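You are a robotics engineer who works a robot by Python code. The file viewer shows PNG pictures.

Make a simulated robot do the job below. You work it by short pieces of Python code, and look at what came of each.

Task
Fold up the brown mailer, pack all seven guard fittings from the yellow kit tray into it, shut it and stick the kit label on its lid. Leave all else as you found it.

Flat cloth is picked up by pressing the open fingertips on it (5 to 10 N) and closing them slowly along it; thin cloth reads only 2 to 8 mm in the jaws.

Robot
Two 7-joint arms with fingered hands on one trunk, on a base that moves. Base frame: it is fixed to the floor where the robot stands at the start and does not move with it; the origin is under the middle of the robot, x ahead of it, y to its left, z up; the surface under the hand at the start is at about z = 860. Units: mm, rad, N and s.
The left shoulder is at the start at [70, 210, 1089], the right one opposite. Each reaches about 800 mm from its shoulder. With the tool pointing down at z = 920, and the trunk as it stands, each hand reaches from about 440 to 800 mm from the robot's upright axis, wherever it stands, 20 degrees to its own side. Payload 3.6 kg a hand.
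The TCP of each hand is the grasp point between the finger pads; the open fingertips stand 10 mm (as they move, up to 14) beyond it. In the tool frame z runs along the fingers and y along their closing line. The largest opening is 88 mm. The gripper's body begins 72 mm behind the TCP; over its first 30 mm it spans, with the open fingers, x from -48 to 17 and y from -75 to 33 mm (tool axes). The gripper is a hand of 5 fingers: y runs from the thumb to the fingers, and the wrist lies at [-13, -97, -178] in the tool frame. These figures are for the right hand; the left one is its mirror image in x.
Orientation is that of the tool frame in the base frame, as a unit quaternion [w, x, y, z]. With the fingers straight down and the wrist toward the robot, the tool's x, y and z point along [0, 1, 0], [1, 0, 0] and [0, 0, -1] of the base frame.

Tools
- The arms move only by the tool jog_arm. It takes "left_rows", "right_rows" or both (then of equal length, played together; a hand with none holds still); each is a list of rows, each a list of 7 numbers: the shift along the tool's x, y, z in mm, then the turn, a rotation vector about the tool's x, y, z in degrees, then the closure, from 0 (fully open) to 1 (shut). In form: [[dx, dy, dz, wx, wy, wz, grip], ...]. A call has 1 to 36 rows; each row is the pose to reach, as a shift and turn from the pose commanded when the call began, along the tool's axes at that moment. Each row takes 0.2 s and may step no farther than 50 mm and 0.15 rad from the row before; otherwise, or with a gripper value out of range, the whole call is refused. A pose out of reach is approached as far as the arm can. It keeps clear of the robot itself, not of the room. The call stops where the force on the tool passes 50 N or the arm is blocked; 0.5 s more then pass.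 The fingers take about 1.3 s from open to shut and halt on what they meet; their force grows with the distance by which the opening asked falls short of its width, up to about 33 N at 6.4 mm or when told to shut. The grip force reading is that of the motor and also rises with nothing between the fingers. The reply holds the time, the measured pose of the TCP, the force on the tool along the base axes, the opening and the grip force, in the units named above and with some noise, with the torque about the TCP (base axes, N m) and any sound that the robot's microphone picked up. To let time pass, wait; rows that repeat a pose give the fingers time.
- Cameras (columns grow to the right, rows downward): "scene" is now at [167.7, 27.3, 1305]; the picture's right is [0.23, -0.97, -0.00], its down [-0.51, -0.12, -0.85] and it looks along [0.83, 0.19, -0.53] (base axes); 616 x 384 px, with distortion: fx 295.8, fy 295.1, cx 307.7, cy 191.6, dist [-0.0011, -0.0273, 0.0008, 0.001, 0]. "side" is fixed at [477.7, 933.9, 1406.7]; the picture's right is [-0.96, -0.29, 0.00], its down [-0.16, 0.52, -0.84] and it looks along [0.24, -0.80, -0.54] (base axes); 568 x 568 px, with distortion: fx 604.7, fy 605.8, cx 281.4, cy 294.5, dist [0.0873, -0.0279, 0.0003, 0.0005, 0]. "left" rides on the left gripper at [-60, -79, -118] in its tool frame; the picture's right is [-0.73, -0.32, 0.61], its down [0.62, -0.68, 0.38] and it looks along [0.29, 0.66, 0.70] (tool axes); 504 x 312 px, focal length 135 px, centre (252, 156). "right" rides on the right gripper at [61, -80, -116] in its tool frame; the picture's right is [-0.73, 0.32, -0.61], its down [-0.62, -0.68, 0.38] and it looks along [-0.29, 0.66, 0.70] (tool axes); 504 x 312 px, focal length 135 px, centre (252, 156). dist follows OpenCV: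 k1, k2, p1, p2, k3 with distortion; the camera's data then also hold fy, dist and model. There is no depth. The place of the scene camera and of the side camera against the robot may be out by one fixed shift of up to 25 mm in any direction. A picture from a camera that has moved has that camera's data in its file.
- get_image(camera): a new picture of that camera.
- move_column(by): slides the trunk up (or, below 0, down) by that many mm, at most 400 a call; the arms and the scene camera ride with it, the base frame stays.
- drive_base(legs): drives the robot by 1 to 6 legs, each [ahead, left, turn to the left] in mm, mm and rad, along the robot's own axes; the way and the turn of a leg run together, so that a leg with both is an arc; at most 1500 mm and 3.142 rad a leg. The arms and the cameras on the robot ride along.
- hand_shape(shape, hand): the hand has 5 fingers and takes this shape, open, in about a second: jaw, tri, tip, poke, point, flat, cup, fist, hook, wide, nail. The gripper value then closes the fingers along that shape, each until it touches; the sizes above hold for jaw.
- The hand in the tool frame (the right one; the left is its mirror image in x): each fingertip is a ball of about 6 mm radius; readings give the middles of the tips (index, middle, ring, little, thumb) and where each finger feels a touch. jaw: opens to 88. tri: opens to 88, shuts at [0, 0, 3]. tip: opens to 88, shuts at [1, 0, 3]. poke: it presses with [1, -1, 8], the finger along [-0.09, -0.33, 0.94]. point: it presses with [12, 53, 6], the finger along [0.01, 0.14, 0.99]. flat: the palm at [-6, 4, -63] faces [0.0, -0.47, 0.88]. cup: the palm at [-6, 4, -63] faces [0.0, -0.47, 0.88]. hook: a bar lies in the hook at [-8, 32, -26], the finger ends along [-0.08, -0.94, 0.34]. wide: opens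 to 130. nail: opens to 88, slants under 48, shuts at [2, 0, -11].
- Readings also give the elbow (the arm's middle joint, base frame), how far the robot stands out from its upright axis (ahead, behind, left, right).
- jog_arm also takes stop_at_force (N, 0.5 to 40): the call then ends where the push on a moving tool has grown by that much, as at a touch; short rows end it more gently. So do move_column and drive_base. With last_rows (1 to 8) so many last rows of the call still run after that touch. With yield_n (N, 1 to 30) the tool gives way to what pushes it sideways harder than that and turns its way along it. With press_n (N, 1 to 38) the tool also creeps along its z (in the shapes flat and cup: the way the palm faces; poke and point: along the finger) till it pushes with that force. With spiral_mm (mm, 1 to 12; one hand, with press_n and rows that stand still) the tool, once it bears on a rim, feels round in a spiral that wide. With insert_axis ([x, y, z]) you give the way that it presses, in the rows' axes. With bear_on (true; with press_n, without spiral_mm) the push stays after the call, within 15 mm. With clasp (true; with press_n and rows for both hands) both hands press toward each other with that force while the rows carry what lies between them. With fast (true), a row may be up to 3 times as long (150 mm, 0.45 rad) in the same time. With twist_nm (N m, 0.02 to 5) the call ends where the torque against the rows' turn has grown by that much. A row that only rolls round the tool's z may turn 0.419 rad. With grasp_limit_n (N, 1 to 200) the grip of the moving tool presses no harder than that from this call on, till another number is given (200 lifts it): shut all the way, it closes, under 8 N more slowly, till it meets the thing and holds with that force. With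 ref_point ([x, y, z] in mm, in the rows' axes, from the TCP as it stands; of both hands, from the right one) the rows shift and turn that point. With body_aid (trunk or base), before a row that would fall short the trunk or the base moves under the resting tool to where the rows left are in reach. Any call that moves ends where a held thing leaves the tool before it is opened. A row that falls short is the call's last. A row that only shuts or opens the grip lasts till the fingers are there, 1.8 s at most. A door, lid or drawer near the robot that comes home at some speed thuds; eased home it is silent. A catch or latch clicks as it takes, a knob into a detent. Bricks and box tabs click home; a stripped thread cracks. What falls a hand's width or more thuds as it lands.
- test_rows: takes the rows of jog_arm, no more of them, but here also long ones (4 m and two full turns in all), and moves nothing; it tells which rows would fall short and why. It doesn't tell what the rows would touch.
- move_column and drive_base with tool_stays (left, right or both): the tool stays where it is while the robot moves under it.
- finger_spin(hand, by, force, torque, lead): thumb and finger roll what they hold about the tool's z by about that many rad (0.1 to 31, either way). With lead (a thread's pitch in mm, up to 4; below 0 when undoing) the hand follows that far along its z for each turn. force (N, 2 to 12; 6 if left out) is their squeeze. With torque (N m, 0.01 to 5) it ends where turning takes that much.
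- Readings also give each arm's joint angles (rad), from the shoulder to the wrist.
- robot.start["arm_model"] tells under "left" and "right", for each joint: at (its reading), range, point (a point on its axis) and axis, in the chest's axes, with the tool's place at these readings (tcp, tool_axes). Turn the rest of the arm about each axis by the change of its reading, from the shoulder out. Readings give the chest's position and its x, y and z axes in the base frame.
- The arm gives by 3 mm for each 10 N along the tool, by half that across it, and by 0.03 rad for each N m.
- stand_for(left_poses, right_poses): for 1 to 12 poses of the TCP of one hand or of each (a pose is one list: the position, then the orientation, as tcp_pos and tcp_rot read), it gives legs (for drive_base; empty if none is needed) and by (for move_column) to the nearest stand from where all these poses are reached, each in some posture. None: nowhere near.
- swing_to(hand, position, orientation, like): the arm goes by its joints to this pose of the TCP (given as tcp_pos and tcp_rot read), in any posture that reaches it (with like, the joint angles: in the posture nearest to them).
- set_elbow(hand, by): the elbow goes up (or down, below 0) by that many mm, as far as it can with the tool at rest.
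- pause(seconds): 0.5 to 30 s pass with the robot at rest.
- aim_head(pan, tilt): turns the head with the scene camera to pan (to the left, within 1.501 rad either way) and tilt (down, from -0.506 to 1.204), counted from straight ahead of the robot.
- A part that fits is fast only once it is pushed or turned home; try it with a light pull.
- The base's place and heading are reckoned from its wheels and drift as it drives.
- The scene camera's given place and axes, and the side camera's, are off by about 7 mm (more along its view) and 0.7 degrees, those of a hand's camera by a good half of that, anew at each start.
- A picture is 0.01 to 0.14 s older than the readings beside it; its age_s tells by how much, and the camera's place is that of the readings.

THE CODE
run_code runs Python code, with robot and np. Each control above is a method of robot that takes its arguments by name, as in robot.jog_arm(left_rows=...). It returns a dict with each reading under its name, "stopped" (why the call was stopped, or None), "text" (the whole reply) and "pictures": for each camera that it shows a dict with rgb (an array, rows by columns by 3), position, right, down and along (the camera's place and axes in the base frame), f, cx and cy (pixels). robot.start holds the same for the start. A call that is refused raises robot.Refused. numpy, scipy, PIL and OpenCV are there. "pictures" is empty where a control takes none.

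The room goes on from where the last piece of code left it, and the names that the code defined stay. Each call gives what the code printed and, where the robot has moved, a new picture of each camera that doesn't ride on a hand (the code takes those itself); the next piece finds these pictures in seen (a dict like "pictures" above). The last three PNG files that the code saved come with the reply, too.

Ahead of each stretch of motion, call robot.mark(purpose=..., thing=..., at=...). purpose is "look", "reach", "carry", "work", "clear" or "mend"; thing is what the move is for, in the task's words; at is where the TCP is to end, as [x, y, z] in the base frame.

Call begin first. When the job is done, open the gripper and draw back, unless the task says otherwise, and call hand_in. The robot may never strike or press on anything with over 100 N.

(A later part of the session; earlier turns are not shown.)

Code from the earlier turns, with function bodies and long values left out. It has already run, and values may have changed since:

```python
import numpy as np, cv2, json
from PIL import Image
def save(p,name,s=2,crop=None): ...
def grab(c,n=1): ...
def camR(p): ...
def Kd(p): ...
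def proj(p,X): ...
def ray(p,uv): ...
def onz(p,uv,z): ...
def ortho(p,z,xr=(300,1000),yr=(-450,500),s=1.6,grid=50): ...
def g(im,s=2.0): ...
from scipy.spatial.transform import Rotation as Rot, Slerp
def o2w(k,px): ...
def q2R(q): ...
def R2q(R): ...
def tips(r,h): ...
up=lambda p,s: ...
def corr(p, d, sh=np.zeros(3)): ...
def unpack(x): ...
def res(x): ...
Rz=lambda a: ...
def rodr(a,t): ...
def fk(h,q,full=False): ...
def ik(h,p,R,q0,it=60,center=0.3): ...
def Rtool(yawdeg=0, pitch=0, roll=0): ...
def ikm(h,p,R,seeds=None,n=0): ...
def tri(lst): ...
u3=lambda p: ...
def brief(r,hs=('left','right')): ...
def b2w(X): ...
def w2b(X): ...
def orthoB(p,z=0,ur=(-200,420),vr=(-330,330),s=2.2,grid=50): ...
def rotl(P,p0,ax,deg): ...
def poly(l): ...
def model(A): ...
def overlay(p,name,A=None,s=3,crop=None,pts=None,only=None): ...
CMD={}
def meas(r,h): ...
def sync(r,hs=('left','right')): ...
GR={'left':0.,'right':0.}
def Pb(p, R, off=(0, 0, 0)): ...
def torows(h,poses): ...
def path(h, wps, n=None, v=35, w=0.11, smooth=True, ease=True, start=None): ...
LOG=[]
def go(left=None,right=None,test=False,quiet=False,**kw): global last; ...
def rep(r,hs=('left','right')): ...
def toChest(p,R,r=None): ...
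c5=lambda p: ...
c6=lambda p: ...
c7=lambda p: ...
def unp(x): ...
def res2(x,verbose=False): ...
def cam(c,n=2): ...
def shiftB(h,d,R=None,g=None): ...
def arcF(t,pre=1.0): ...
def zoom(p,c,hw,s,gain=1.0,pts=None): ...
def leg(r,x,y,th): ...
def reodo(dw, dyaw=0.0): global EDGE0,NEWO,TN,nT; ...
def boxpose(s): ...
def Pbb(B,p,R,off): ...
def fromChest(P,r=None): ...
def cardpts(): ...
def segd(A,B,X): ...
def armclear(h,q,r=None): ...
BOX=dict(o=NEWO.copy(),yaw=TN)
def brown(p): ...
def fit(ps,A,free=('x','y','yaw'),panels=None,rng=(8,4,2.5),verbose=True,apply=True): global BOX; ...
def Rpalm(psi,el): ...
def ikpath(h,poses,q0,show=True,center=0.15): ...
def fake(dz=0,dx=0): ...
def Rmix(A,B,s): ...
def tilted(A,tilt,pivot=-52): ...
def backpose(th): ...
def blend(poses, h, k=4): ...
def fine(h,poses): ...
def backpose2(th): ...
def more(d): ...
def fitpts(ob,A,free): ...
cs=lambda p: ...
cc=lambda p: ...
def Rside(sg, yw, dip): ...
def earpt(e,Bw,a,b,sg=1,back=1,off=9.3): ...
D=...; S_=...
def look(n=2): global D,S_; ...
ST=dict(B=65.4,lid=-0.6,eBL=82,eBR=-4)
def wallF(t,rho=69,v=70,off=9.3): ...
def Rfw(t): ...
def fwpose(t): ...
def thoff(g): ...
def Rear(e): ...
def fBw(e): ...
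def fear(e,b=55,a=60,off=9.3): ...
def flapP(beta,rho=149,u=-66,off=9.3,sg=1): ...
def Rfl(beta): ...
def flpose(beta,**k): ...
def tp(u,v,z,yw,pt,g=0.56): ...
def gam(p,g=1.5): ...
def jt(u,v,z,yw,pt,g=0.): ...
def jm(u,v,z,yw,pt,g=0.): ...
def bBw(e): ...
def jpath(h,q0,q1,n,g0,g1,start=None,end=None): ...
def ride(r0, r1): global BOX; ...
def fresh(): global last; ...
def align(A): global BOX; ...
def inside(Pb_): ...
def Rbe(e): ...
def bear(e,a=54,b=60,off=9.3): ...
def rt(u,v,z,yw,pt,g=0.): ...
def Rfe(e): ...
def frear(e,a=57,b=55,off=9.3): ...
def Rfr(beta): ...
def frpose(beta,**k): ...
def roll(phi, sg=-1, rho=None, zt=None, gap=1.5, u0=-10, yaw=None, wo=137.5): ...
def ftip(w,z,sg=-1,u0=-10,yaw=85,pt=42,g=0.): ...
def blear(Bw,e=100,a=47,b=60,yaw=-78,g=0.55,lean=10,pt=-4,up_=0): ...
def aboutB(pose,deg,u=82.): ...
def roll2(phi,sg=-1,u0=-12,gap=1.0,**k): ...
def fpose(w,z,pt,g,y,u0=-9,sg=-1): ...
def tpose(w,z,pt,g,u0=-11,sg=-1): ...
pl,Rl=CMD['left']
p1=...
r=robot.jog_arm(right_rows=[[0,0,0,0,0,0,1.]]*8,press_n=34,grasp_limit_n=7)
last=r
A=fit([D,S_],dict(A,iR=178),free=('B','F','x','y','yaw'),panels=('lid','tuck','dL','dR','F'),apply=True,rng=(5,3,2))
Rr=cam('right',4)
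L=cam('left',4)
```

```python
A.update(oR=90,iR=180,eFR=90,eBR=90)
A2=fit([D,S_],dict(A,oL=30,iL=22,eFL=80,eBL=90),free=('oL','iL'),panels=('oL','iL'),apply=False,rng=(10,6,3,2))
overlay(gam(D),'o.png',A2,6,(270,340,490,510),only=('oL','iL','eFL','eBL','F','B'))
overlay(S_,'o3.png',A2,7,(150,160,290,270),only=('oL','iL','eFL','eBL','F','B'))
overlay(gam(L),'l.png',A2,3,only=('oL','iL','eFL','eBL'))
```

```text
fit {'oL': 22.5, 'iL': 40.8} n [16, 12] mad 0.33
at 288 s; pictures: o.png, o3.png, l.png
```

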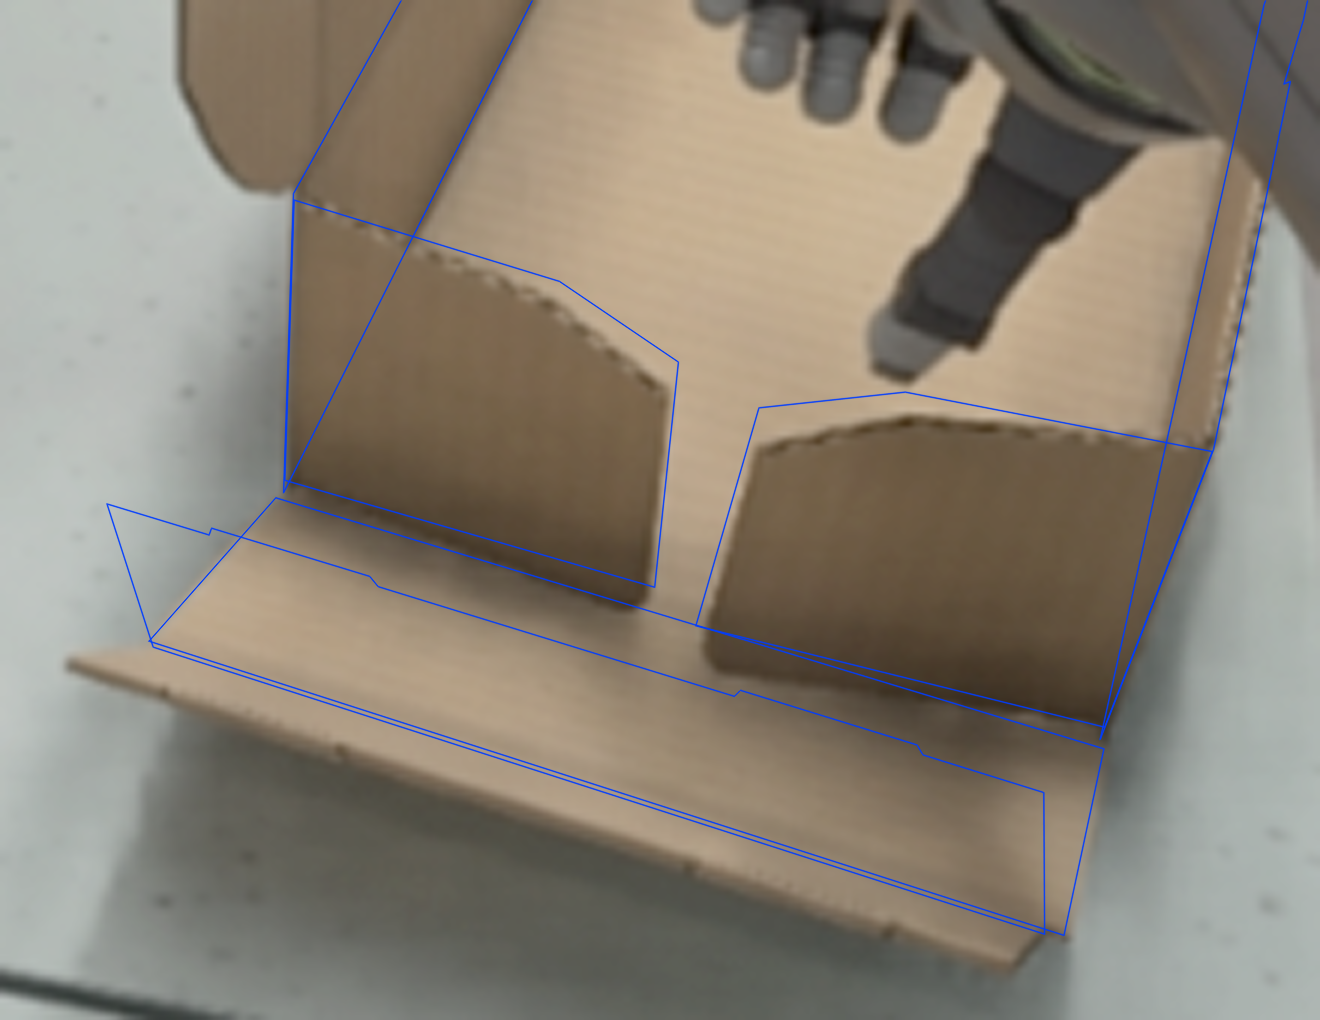

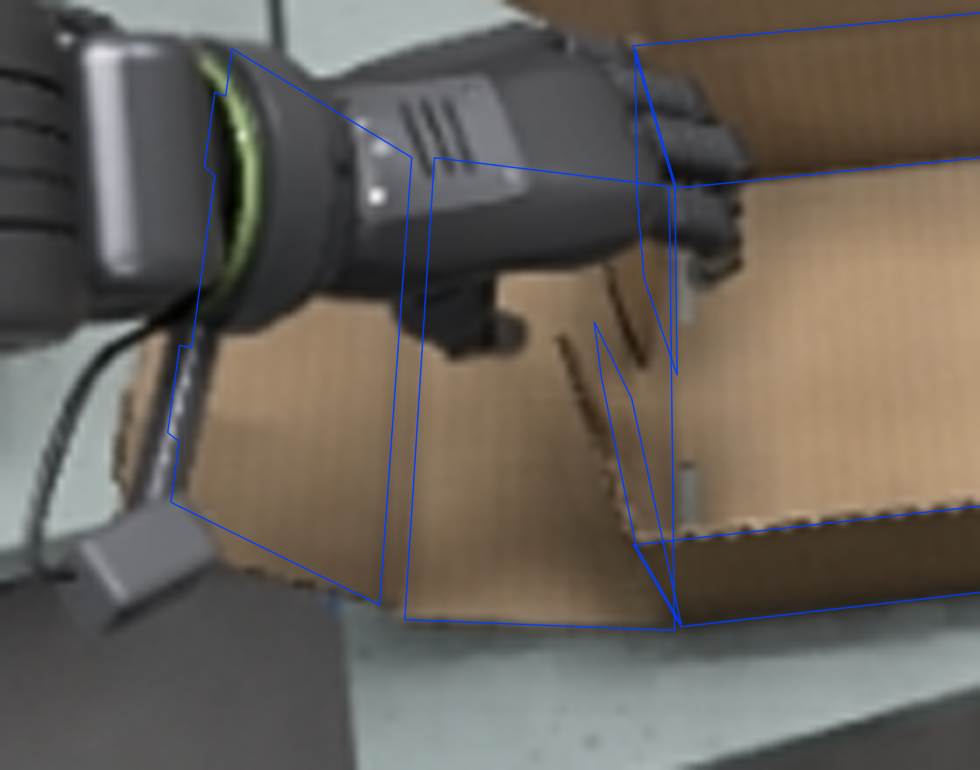

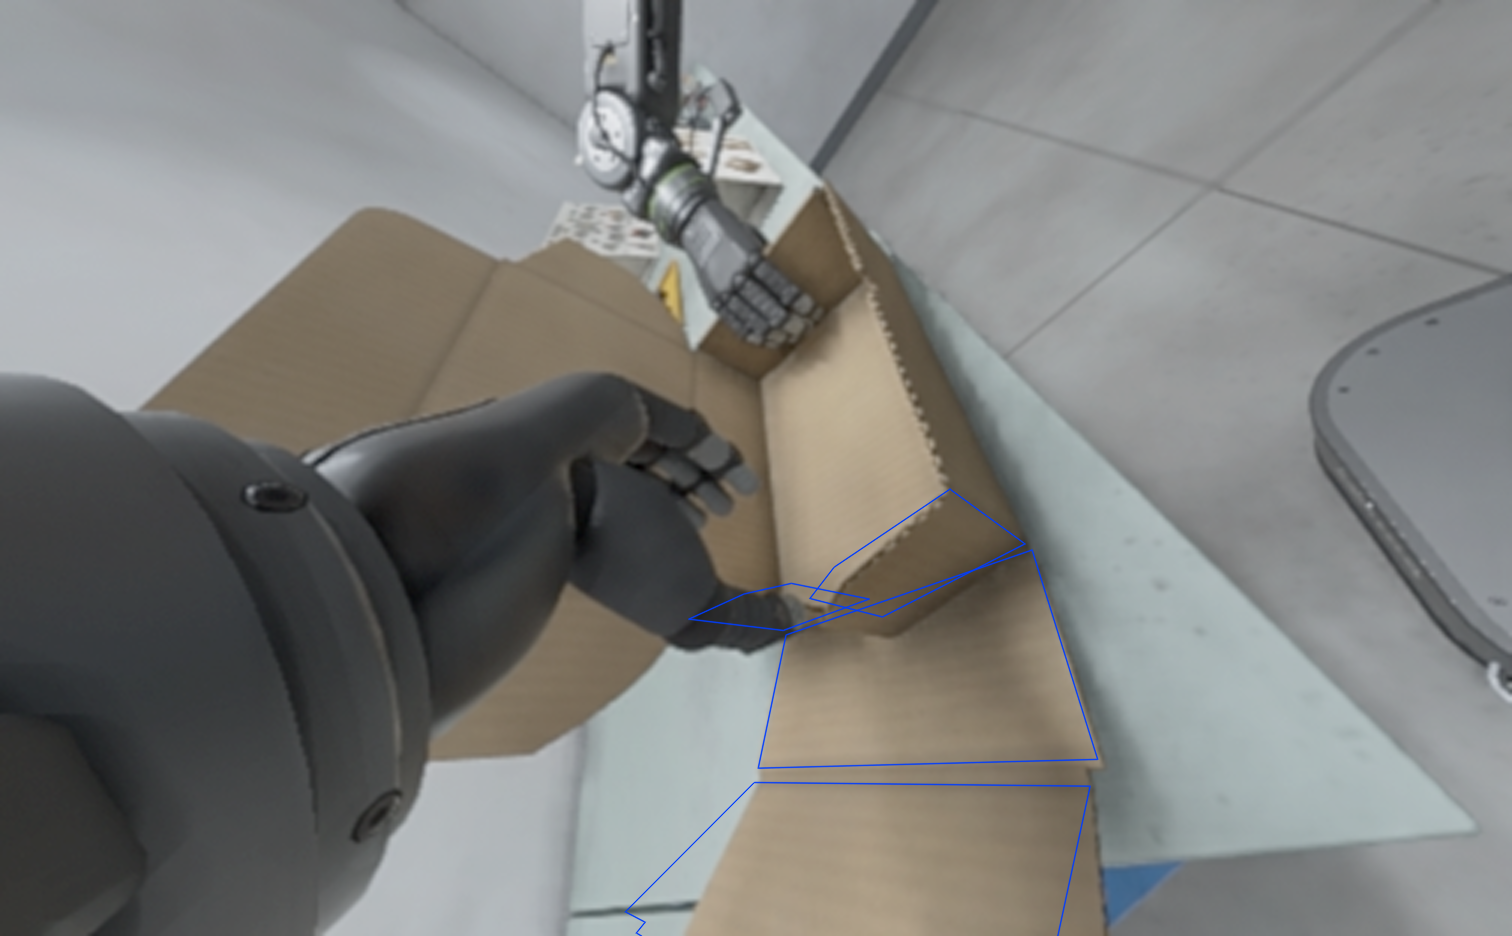

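```python
ST.update(F=84,B=89.3,oR=90,iR=180,eFR=90,eBR=90,oL=22,iL=22,eFL=70,eBL=82)
print(BOX)
def lt(u,v,z,yw,pt,g=0.5): return (*Pb([u,v,z],Rtool(yw,pt),[0,-50+44*g,1.5]),g)
def lf(w,z,pt,yaw=85,g=0.5,u0=-12): return ftip(w,z,sg=1,u0=u0,yaw=yaw,pt=pt,g=g)
pa=path('left',[lt(-22,169,90,-80,5),lt(-24,166,63,-80,5),lt(-24,140,62,-80,5),lt(-24,117,62,-80,5)],v=20)
pb=path('left',[lf(92,78,8,80),lf(120,114,12,79),lf(185,130,19,77),lf(250,128,29,75),lf(290,95,37,73),lf(282,54,38,73)],v=36,start=pa[-1])
pc=path('left',[lf(260,50,38,73),lf(237,80,39,75,.45),lf(208,108,40,77,.38),lf(172,128,41,79,.3),lf(136,135,42,82,.3),lf(108,133,42,84,.3),lf(92,122,42,86,.3),lf(85,111,39,88,.3)],v=24,start=pb[-1])
pd=path('left',[lf(76,98.5,28,90,.3),lf(71.5,85,20,90,.3),lf(71.5,71,20,90,.3),lf(71.5,54,20,90,.3),lf(72,40,20,90,.3)],v=14,start=pc[-1])
for p in pa+pb+pc+pd: print(w2b(p[0]+p[1]@[0,50-44*p[2],2.5]).round(),w2b(p[0]+p[1]@[0,-50+44*p[2],1]).round(),round(p[2],2),round(np.degrees(np.arcsin(p[1][2,1]))))
print(len(pa),len(pb),len(pc),len(pd))
go(left=fine('left',pa+pb),test=True)
qs=ikpath('left',(pa+pb+pc+pd)[::4],last['left_joint angles'])
print('wrist world',[fromChest(fk('left',q,True)[2][5]).round() for q in qs[4:9]])
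```

```text
{'o': array([489.44, 287.59, 863.  ]), 'yaw': np.float64(-0.09891836263808339)}
[-16. 103. 112.] [-32. 157. 107.] 0.5 7
[-14. 108. 109.] [-27. 163. 105.] 0.5 6
[-12. 113. 101.] [-24. 168.  98.] 0.5 5
[-12. 114.  91.] [-22. 169.  88.] 0.5 5
[-14. 112.  70.] [-24. 167.  67.] 0.5 5
[-15. 102.  66.] [-24. 157.  63.] 0.5 5
[-14.  81.  66.] [-24. 137.  62.] 0.5 5
[-14.  68.  66.] [-24. 123.  62.] 0.5 5
[-14.  62.  66.] [-24. 117.  62.] 0.5 5
[-13.  74.  69.] [-23. 129.  65.] 0.5 6
[-12.  95.  80.] [-22. 150.  74.] 0.5 8
[-12. 115. 110.] [-22. 169. 100.] 0.5 11
[-12. 143. 123.] [-23. 196. 110.] 0.5 15
[-12. 177. 129.] [-24. 229. 113.] 0.5 18
[-12. 211. 131.] [-24. 262. 110.] 0.5 23
[-12. 245. 129.] [-25. 293. 104.] 0.5 28
[-12. 276. 116.] [-25. 321.  86.] 0.5 33
[-12. 290.  90.] [-25. 334.  57.] 0.5 37
[-12. 287.  66.] [-25. 330.  33.] 0.5 38
[-12. 282.  54.] [-25. 325.  21.] 0.5 38
[-12. 273.  51.] [-25. 316.  18.] 0.5 38
[-12. 258.  50.] [-25. 301.  17.] 0.5 38
[-12. 244.  70.] [-25. 289.  34.] 0.46 39
[-12. 228.  90.] [-24. 276.  51.] 0.43 39
[-12. 210. 107.] [-24. 260.  65.] 0.38 40
[-12. 189. 120.] [-23. 242.  76.] 0.34 41
[-12. 167. 129.] [-22. 223.  82.] 0.3 41
[-12. 145. 134.] [-20. 200.  86.] 0.3 42
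[-12. 122. 134.] [-19. 177.  86.] 0.3 42
[-12. 100. 130.] [-17. 156.  81.] 0.3 42
[-12.  89. 118.] [-15. 145.  71.] 0.3 41
[-12.  85. 111.] [-14. 143.  66.] 0.3 39
[-12.  83. 109.] [-14. 143.  66.] 0.3 37
[-12.  80. 105.] [-13. 142.  66.] 0.3 33
[-12.  76.  98.] [-12. 142.  65.] 0.3 28
[-12.  72.  89.] [-12. 141.  63.] 0.3 22
[-12.  71.  78.] [-12. 141.  55.] 0.3 20
[-12.  71.  66.] [-12. 141.  42.] 0.3 20
[-12.  72.  53.] [-12. 141.  30.] 0.3 20
[-12.  72.  44.] [-12. 141.  20.] 0.3 20
[-12.  72.  40.] [-12. 142.  16.] 0.3 20
9 11 12 9
every row is in reach
left fingertips at the last pose, as now bent (base frame): [[502.0, 568.0, 916.0], [515.0, 571.0, 916.0], [529.0, 575.0, 918.0], [540.0, 583.0, 928.0], [498.0, 614.0, 881.0]]
[ 1.38  1.11 -1.92  2.15  0.83 -0.45  0.19] 0.0 0.36 elb [-185.  482.  393.] wr [-81. 235. 276.]
[ 1.4   1.01 -2.    1.87  1.81 -0.4  -0.72] 0.0 0.56 elb [-163.  462.  389.] wr [-26. 252. 239.]
[ 1.34  0.89 -1.93  1.86  1.56 -0.4  -0.42] 0.0 0.63 elb [-140.  433.  374.] wr [-26. 202. 235.]
[ 1.16  1.23 -1.64  1.94  2.08 -0.49 -1.05] 0.0 0.58 elb [-219.  504.  379.] wr [-34. 308. 265.]
[ 0.24  1.37 -0.82  1.6   2.85 -0.86 -2.  ] 16.5 0.01 elb [-295.  532.  357.] wr [-56. 474. 199.]
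[ 0.04  1.07 -0.53  1.35  2.69 -1.02 -2.03] 0.0 0.17 elb [-307.  499.  273.] wr [-61. 477. 116.]
[ 0.01  1.03 -0.39  1.58  2.51 -0.95 -1.8 ] 0.0 0.35 elb [-312.  496.  267.] wr [-49. 423. 161.]
[ 0.16  0.89 -0.47  1.68  2.31 -0.92 -1.6 ] 0.0 0.5 elb [-286.  464.  237.] wr [-27. 342. 179.]
[ 0.3   0.8  -0.6   1.61  2.15 -0.95 -1.51] 0.0 0.46 elb [-257.  438.  225.] wr [ -6. 299. 173.]
[ 0.5   0.85 -0.85  1.68  1.83 -0.88 -1.2 ] 0.0 0.53 elb [-224.  440.  251.] wr [  1. 259. 202.]
[ 0.47  0.8  -0.86  1.57  1.85 -0.87 -1.31] 0.0 0.54 elb [-227.  428.  236.] wr [  1. 259. 164.]
wrist world [array([ 481.,  765., 1062.]), array([476., 769., 979.]), array([ 483.,  713., 1024.]), array([ 497.,  630., 1042.]), array([ 513.,  586., 1036.])]
at 288 s; pictures: scene, side
```

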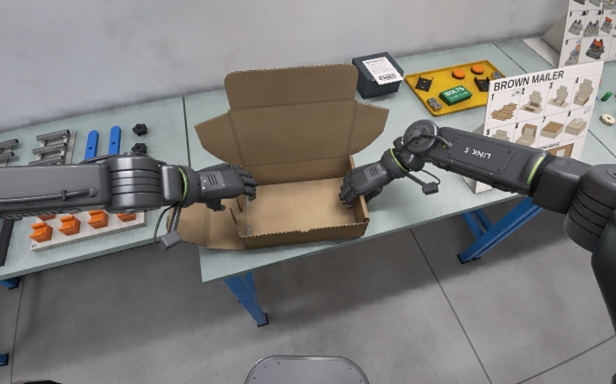

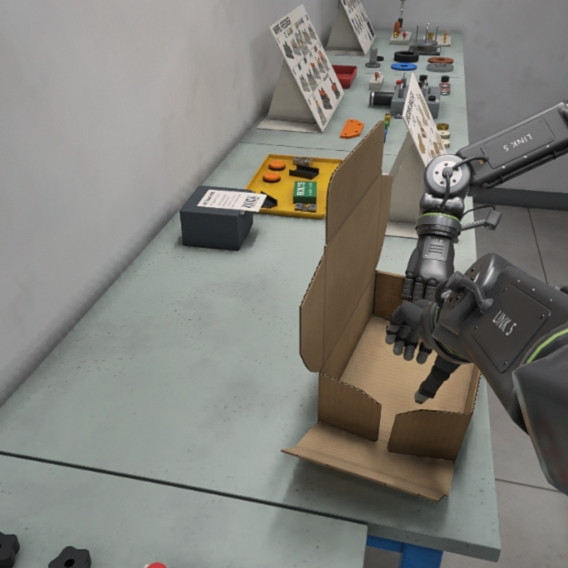

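```python
im=ortho(S_,880,(400,850),(500,1050),1.8); Image.fromarray(im).save('n.png')
hull=np.array([[x,y,z] for x in(-17,48) for y,z in((-75,-72),(-75,-102),(33,-72),(-57,0),(-110,-140))]+[[-60,-79,-118]])
for p in [pb[-3],pb[-1],pc[0],pc[1],pc[2]]:
    W=p[0]+hull@p[1].T; k=np.argsort(W[:,2])[:6]; print(W[k].round().tolist())
```

```text
[[476.0, 642.0, 903.0], [540.0, 655.0, 903.0], [528.0, 711.0, 950.0], [464.0, 699.0, 950.0], [525.0, 729.0, 974.0], [461.0, 716.0, 974.0]]
[[475.0, 633.0, 867.0], [539.0, 646.0, 867.0], [527.0, 703.0, 912.0], [464.0, 691.0, 912.0], [524.0, 721.0, 936.0], [460.0, 709.0, 936.0]]
[[474.0, 625.0, 864.0], [538.0, 637.0, 864.0], [527.0, 695.0, 909.0], [463.0, 682.0, 909.0], [523.0, 713.0, 933.0], [459.0, 700.0, 933.0]]
[[537.0, 622.0, 863.0], [473.0, 610.0, 863.0], [525.0, 680.0, 908.0], [462.0, 667.0, 908.0], [522.0, 698.0, 932.0], [458.0, 685.0, 932.0]]
[[537.0, 608.0, 881.0], [473.0, 596.0, 881.0], [527.0, 666.0, 926.0], [463.0, 655.0, 926.0], [524.0, 684.0, 949.0], [460.0, 673.0, 949.0]]
at 288 s; pictures: n.png
```

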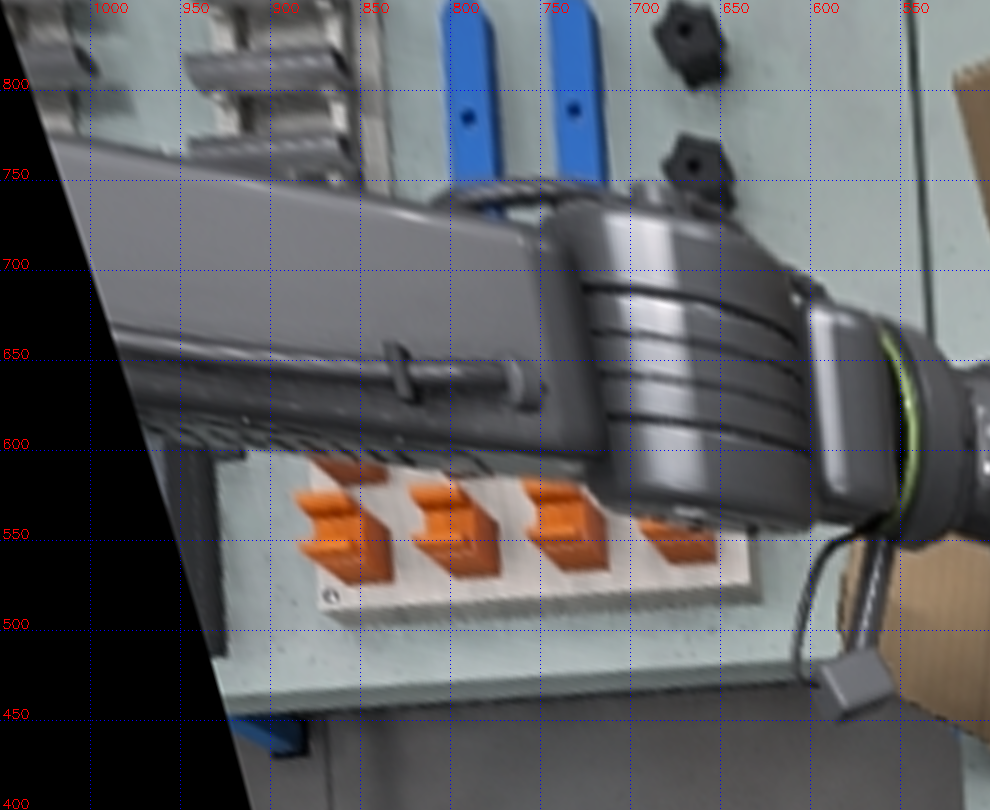

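```python
pb=path('left',[lf(92,78,8,79),lf(120,114,12,74,u0=-16),lf(185,130,19,64,u0=-32),lf(248,126,28,54,u0=-48),lf(284,94,36,48,u0=-55),lf(277,56,38,48,u0=-55)],v=36,start=pa[-1])
pc=path('left',[lf(255,54,38,48,u0=-55),lf(233,82,39,53,.45,-52),lf(206,109,40,62,.38,-43),lf(172,128,41,72,.3,-30),lf(136,135,42,79,.3,-19),lf(108,133,42,84,.3),lf(92,122,42,86,.3),lf(85,111,39,88,.3)],v=24,start=pb[-1])
pd=path('left',[lf(76,98.5,28,90,.3),lf(71.5,85,20,90,.3),lf(71.5,71,20,90,.3),lf(71.5,54,20,90,.3),lf(72,40,20,90,.3)],v=14,start=pc[-1])
def nbclear(p):
    W=p[0]+hull@p[1].T
    d=np.maximum(np.maximum([520,630,0]-W,W-[760,950,920]),0); return np.linalg.norm(d,axis=1).min()
for p in pb+pc: print(w2b(p[0]+p[1]@[-5,50-44*p[2],2.5]).round(),w2b(p[0]+p[1]@[0,-50+44*p[2],1]).round(),round(p[2],2),round(nbclear(p)))
go(left=fine('left',pa+pb+pc)[:36],test=True)
qs=ikpath('left',(pa+pb+pc+pd)[::4],last['left_joint angles'])
```

```text
[-18.  74.  69.] [-23. 130.  65.] 0.5 171
[-17.  96.  82.] [-24. 151.  75.] 0.5 153
[-20. 116. 113.] [-30. 171. 103.] 0.5 139
[-27. 146. 124.] [-41. 199. 111.] 0.5 112
[-36. 180. 130.] [-54. 230. 113.] 0.5 85
[-44. 210. 130.] [-65. 257. 110.] 0.5 67
[-50. 237. 127.] [-75. 282. 104.] 0.5 60
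[-56. 264. 117.] [-82. 305.  89.] 0.5 58
[-59. 281.  93.] [-86. 318.  61.] 0.5 60
[-59. 278.  69.] [-86. 315.  36.] 0.5 60
[-59. 274.  56.] [-85. 310.  23.] 0.5 60
[-59. 265.  55.] [-85. 302.  21.] 0.5 61
[-59. 249.  55.] [-85. 287.  21.] 0.5 62
[-57. 235.  75.] [-82. 275.  39.] 0.46 59
[-53. 219.  94.] [-76. 263.  55.] 0.42 57
[-47. 202. 110.] [-67. 251.  68.] 0.38 62
[-39. 183. 123.] [-55. 236.  77.] 0.33 64
[-32. 163. 130.] [-43. 218.  83.] 0.3 69
[-26. 142. 135.] [-33. 198.  87.] 0.3 84
[-19. 121. 134.] [-23. 177.  86.] 0.3 86
[-17. 100. 130.] [-17. 156.  81.] 0.3 89
[-17.  88. 118.] [-15. 145.  71.] 0.3 89
[-17.  85. 111.] [-14. 143.  66.] 0.3 92
every row is in reach
left fingertips at the last pose, as now bent (base frame): [[481.0, 381.0, 968.0], [495.0, 380.0, 968.0], [509.0, 381.0, 970.0], [522.0, 385.0, 980.0], [489.0, 425.0, 932.0]]
[ 1.38  1.11 -1.92  2.15  0.83 -0.45  0.19] 0.0 0.36 elb [-185.  482.  393.] wr [-81. 235. 276.]
[ 1.4   1.01 -2.    1.87  1.81 -0.4  -0.72] 0.0 0.56 elb [-163.  462.  389.] wr [-26. 252. 239.]
[ 1.34  0.89 -1.93  1.86  1.56 -0.4  -0.42] 0.0 0.63 elb [-140.  433.  374.] wr [-26. 202. 235.]
[ 1.23  1.3  -1.78  2.07  1.81 -0.31 -0.7 ] 0.0 0.44 elb [-236.  515.  391.] wr [-70. 310. 265.]
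[ 0.99  1.62 -1.85  1.95  2.85 -0.48 -2.7 ] 335.0 0.01 elb [-327.  548.  419.] wr [-149.  456.  206.]
[ 0.12  1.42 -1.15  1.61  2.85 -0.79 -2.83] 425.6 0.01 elb [-314.  538.  364.] wr [-168.  496.  113.]
[-0.41  1.11 -0.19  1.89  2.72 -0.54 -1.96] 0.0 0.14 elb [-366.  519.  293.] wr [-131.  402.  164.]
[ 0.17  0.95 -0.53  1.71  2.38 -0.84 -1.64] 0.0 0.48 elb [-285.  474.  249.] wr [-34. 341. 179.]
[ 0.33  0.83 -0.66  1.61  2.19 -0.92 -1.54] 0.0 0.49 elb [-253.  443.  232.] wr [ -6. 299. 173.]
[ 0.54  0.87 -0.9   1.68  1.87 -0.86 -1.21] 0.0 0.56 elb [-220.  443.  257.] wr [  1. 259. 202.]
[ 0.49  0.81 -0.9   1.57  1.88 -0.85 -1.32] 0.0 0.56 elb [-224.  431.  241.] wr [  1. 259. 164.]
at 288 s; pictures: scene, side
```

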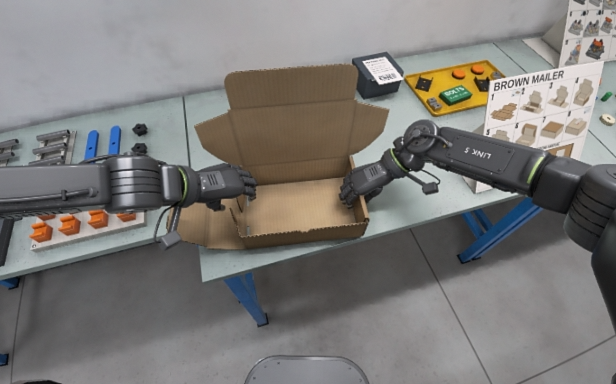

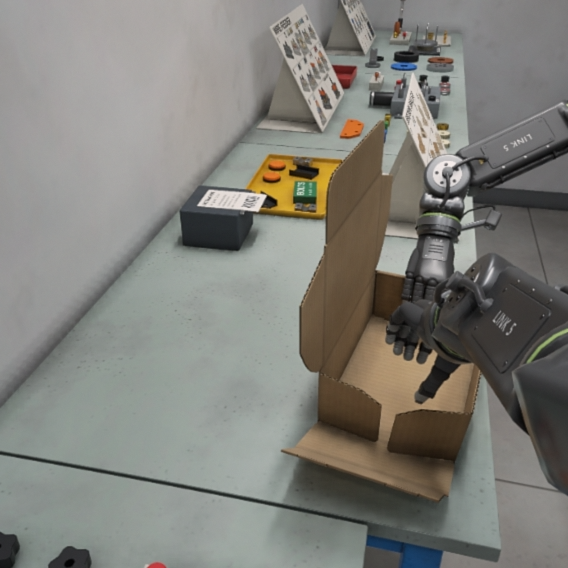

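```python
look()
print(BOX, ST)
print(len(pa),len(pb),len(pc),len(pd))
```

```text
{'o': array([489.44, 287.59, 863.  ]), 'yaw': np.float64(-0.09891836263808339)} {'B': 89.3, 'lid': -0.6, 'eBL': 82, 'eBR': 90, 'F': 84, 'eFL': 70, 'eFR': 90, 'oL': 22, 'iL': 22, 'oR': 90, 'iR': 180}
9 11 12 9
at 288 s; pictures: none, as the robot has not moved
```

```python
save(D,'a.png',s=2)
overlay(D,'b.png',ST,s=4,crop=(170,170,430,400))
save(S_,'c.png',s=2)
def show(rows,h='left'):
    for p,R,g in rows:
        Rb=Rz(-BOX['yaw'])@R
        print(np.round(w2b(p),1),'y',np.round(Rb[:,1],2),'z',np.round(Rb[:,2],2),'g',round(float(g),2))
for nm,x in (('pa',pa),('pb',pb),('pc',pc),('pd',pd)):
    print(nm); show(x)
print(w2b(CMD['left'][0]),GR)
```

```text
pa
[-24.4 129.9 111.6] y [ 0.27 -0.96  0.11] z [ 0.24 -0.05 -0.97] g 0.5
[-20.9 135.6 108.7] y [ 0.24 -0.96  0.1 ] z [ 0.17 -0.06 -0.98] g 0.5
[-17.9 140.4 101.4] y [ 0.2  -0.97  0.09] z [ 0.09 -0.08 -0.99] g 0.5
[-17.2 141.6  91.2] y [ 0.17 -0.98  0.09] z [ 0.02 -0.09 -1.  ] g 0.5
[-18.7 139.7  70. ] y [ 0.17 -0.98  0.09] z [ 0.02 -0.09 -1.  ] g 0.5
[-19.4 129.7  66.2] y [ 0.17 -0.98  0.09] z [ 0.02 -0.09 -1.  ] g 0.5
[-19.2 109.2  65.9] y [ 0.17 -0.98  0.09] z [ 0.02 -0.09 -1.  ] g 0.5
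[-19.2  95.9  65.9] y [ 0.17 -0.98  0.09] z [ 0.02 -0.09 -1.  ] g 0.5
[-19.2  89.7  65.9] y [ 0.17 -0.98  0.09] z [ 0.02 -0.09 -1.  ] g 0.5
pb
[-17.7 102.2  68.8] y [ 0.18 -0.98  0.11] z [ 0.02 -0.11 -0.99] g 0.5
[-17.9 124.   80.4] y [ 0.2  -0.97  0.15] z [ 0.03 -0.15 -0.99] g 0.5
[-23.1 144.7 109.4] y [ 0.26 -0.94  0.2 ] z [ 0.06 -0.2  -0.98] g 0.5
[-32.1 174.1 119. ] y [ 0.34 -0.9   0.26] z [ 0.09 -0.24 -0.97] g 0.5
[-43.  206.6 123.2] y [ 0.41 -0.86  0.32] z [ 0.14 -0.29 -0.95] g 0.5
[-52.6 235.3 121.7] y [ 0.46 -0.8   0.39] z [ 0.2  -0.33 -0.92] g 0.5
[-61.1 261.6 117. ] y [ 0.51 -0.74  0.45] z [ 0.26 -0.37 -0.89] g 0.5
[-67.5 286.7 104.6] y [ 0.53 -0.67  0.52] z [ 0.32 -0.41 -0.85] g 0.5
[-71.2 301.9  78.5] y [ 0.54 -0.6   0.59] z [ 0.39 -0.44 -0.81] g 0.5
[-71.2 299.1  54.1] y [ 0.53 -0.59  0.61] z [ 0.41 -0.45 -0.79] g 0.5
[-70.8 294.5  40.7] y [ 0.53 -0.59  0.62] z [ 0.41 -0.46 -0.79] g 0.5
pc
[-71.1 285.7  39.3] y [ 0.53 -0.59  0.62] z [ 0.41 -0.46 -0.79] g 0.5
[-70.6 270.6  39.1] y [ 0.52 -0.59  0.62] z [ 0.41 -0.46 -0.79] g 0.5
[-68.2 257.4  58. ] y [ 0.48 -0.61  0.63] z [ 0.39 -0.49 -0.78] g 0.46
[-63.3 243.6  76.1] y [ 0.42 -0.65  0.64] z [ 0.35 -0.53 -0.77] g 0.42
[-55.  228.6  90.5] y [ 0.35 -0.68  0.64] z [ 0.3  -0.57 -0.77] g 0.38
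[-45.1 211.3 101.3] y [ 0.28 -0.71  0.65] z [ 0.24 -0.61 -0.76] g 0.33
[-35.6 192.3 107.8] y [ 0.21 -0.72  0.66] z [ 0.19 -0.63 -0.75] g 0.3
[-27.2 171.5 111.9] y [ 0.16 -0.73  0.67] z [ 0.14 -0.65 -0.75] g 0.3
[-18.7 150.2 111.7] y [ 0.11 -0.74  0.67] z [ 0.1  -0.66 -0.74] g 0.3
[-14.5 129.3 106.8] y [ 0.07 -0.74  0.67] z [ 0.06 -0.67 -0.74] g 0.3
[-13.7 118.   95.4] y [ 0.04 -0.76  0.65] z [ 0.04 -0.65 -0.76] g 0.3
[-13.1 115.2  89.8] y [ 0.03 -0.78  0.63] z [ 0.02 -0.63 -0.78] g 0.3
pd
[-12.8 114.1  89.1] y [ 0.02 -0.8   0.6 ] z [ 0.02 -0.6  -0.8 ] g 0.3
[-12.3 111.9  87. ] y [ 0.01 -0.84  0.55] z [ 0.01 -0.55 -0.84] g 0.3
[-12.  109.5  83.2] y [ 0.   -0.89  0.46] z [ 0.   -0.46 -0.89] g 0.3
[-12.  107.3  77.7] y [ 0.   -0.93  0.38] z [ 0.   -0.38 -0.93] g 0.3
[-12.  106.9  68. ] y [ 0.   -0.94  0.34] z [ 0.   -0.34 -0.94] g 0.3
[-12.  106.9  55.3] y [ 0.   -0.94  0.34] z [ 0.   -0.34 -0.94] g 0.3
[-12.  106.9  43.1] y [ 0.   -0.94  0.34] z [ 0.   -0.34 -0.94] g 0.3
[-12.  107.2  34. ] y [ 0.   -0.94  0.34] z [ 0.   -0.34 -0.94] g 0.3
[-12.  107.4  29.8] y [ 0.   -0.94  0.34] z [ 0.   -0.34 -0.94] g 0.3
[-26.49 126.61 112.  ] {'left': 0.5, 'right': 1.0}
at 288 s; pictures: a.png, b.png, c.png
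```

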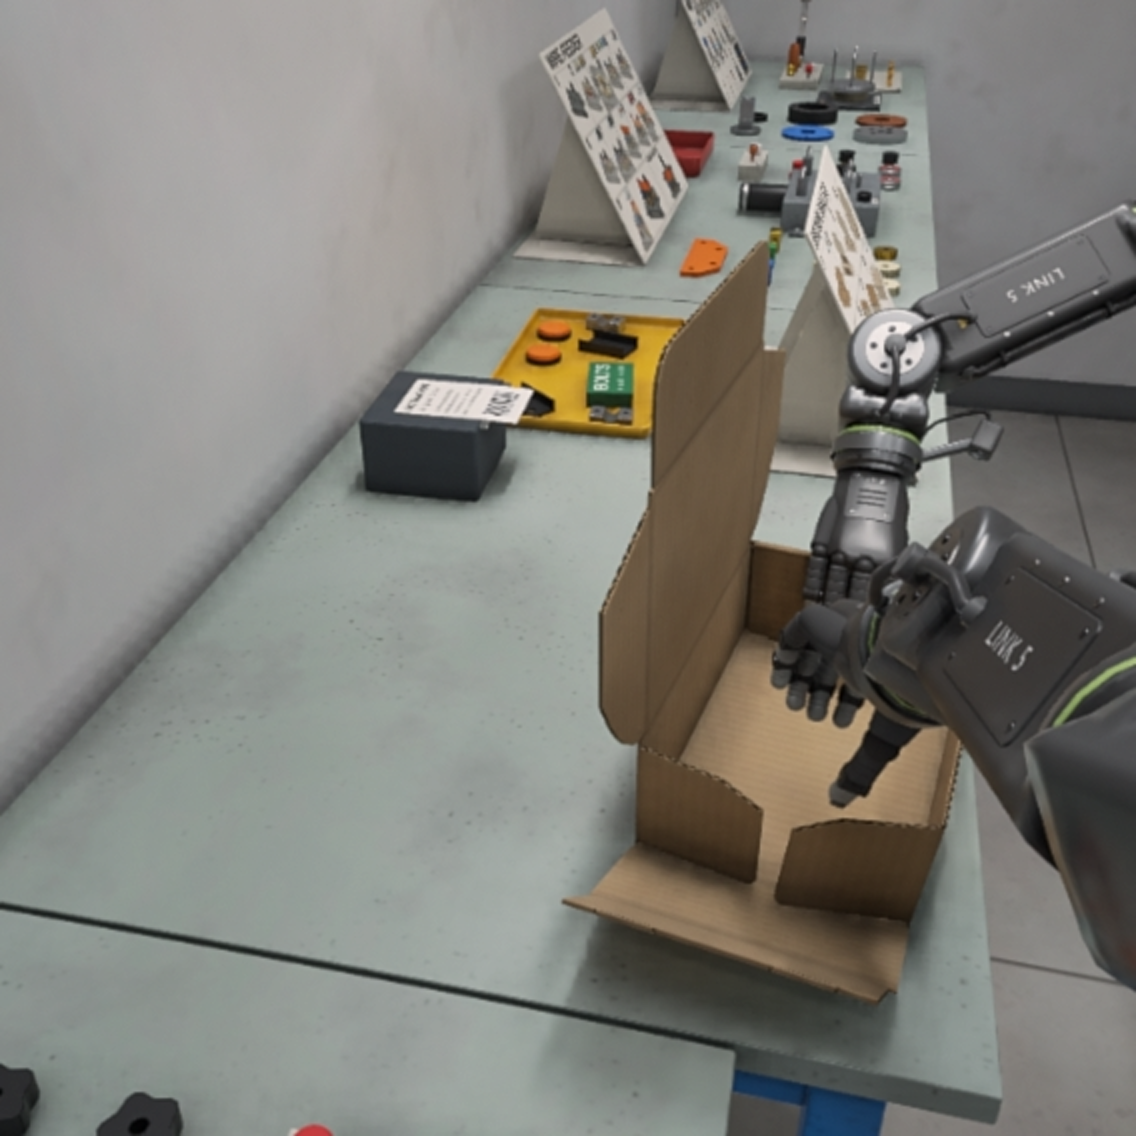

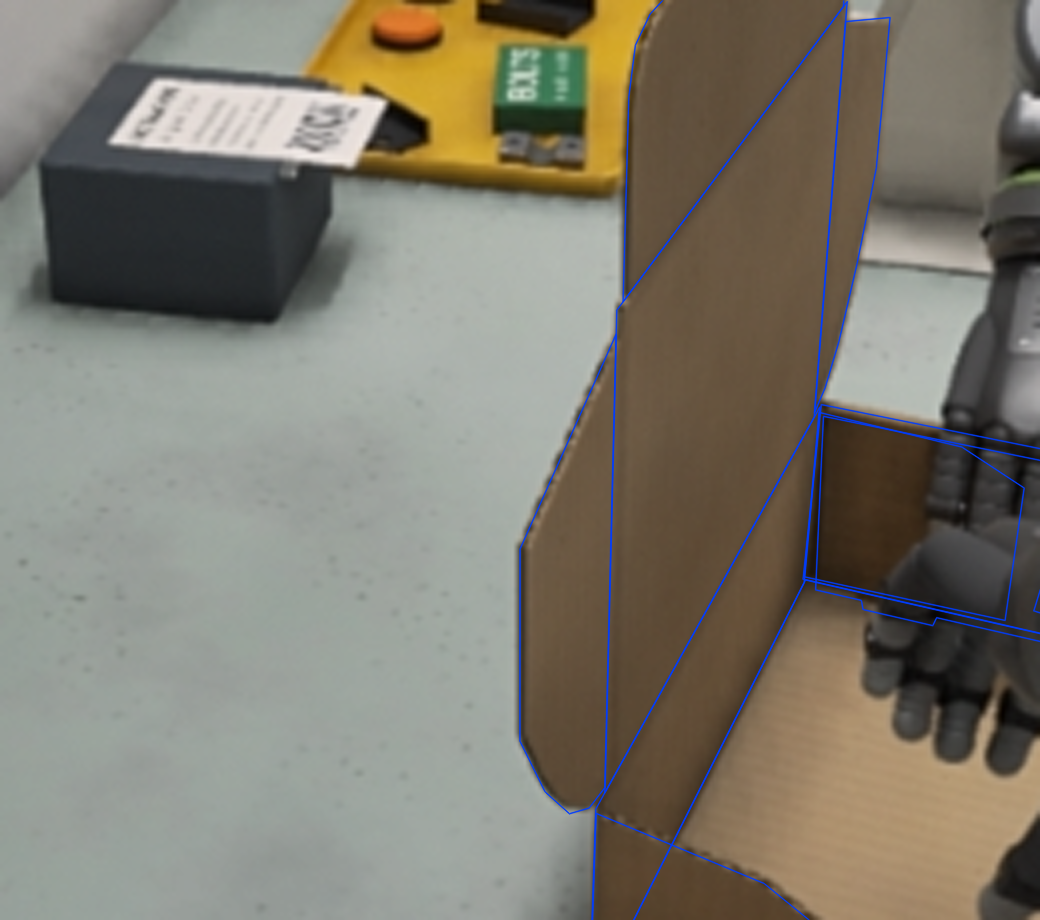

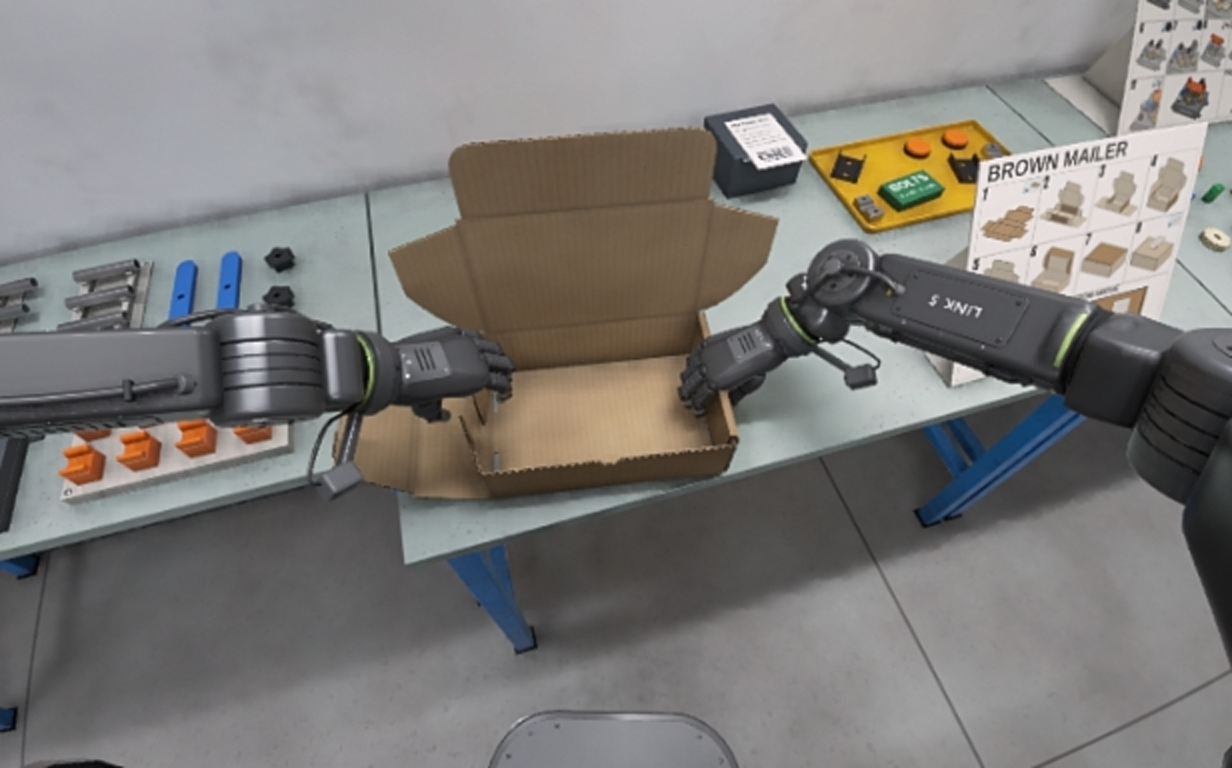

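```python
robot.mark(purpose='work',thing='brown mailer front-left ear',at=[float(x) for x in pa[-1][0]])
r=go(left=pa)
robot.mark(purpose='reach',thing='brown mailer left side flap',at=[float(x) for x in pb[-1][0]])
if not r['stopped']:
    r=go(left=pb)
look()
overlay(D,'a.png',ST,s=3,crop=(230,280,568,568))
save(S_,'c.png',s=2)
```

```text
t=291.0 stopped=None
 right_touch: [[9.3, 19.1, -60.8], -, -, [-40.7, 13.1, -60.4], [2.1, 1.2, 1.2]]
 left joints allow a turn about the tool's z of: [0.0, 0.0]
 left: tcpB=[-19.65  90.31  65.8 ] cmdB=[-19.18  89.66  65.93] F_B=[-0.04  0.4   0.2 ] w=43.4 g=0.1
   idx=[-20.    61.69  66.39] mid=[-5.73 64.29 65.18] thumb=[-24.18 119.    60.61] q=[1.51, 0.843, -2.154, 1.871, 1.674, -0.276, -0.452] elb=[406.5, 720.7, 1263.1]
t=295.3 stopped=None
 right_touch: [[8.9, 19.5, -60.9], -, -, [-39.8, 13.3, -61.1], [0.3, 2.5, 1.4]]
 left joints allow a turn about the tool's z of: [4.189, -1.571]
 left: tcpB=[-69.84 295.26  40.7 ] cmdB=[-70.79 294.54  40.73] F_B=[ 0.09 -0.9  -0.1 ] w=43.2 g=0.1
   idx=[-58.11 274.45  56.48] mid=[-46.93 283.69  55.3 ] thumb=[-83.   310.59  22.06] q=[-0.579, 0.571, 0.309, 1.815, 2.061, -0.801, -1.6] elb=[71.0, 764.0, 1065.6]
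at 295 s; pictures: scene, side, a.png, c.png
```

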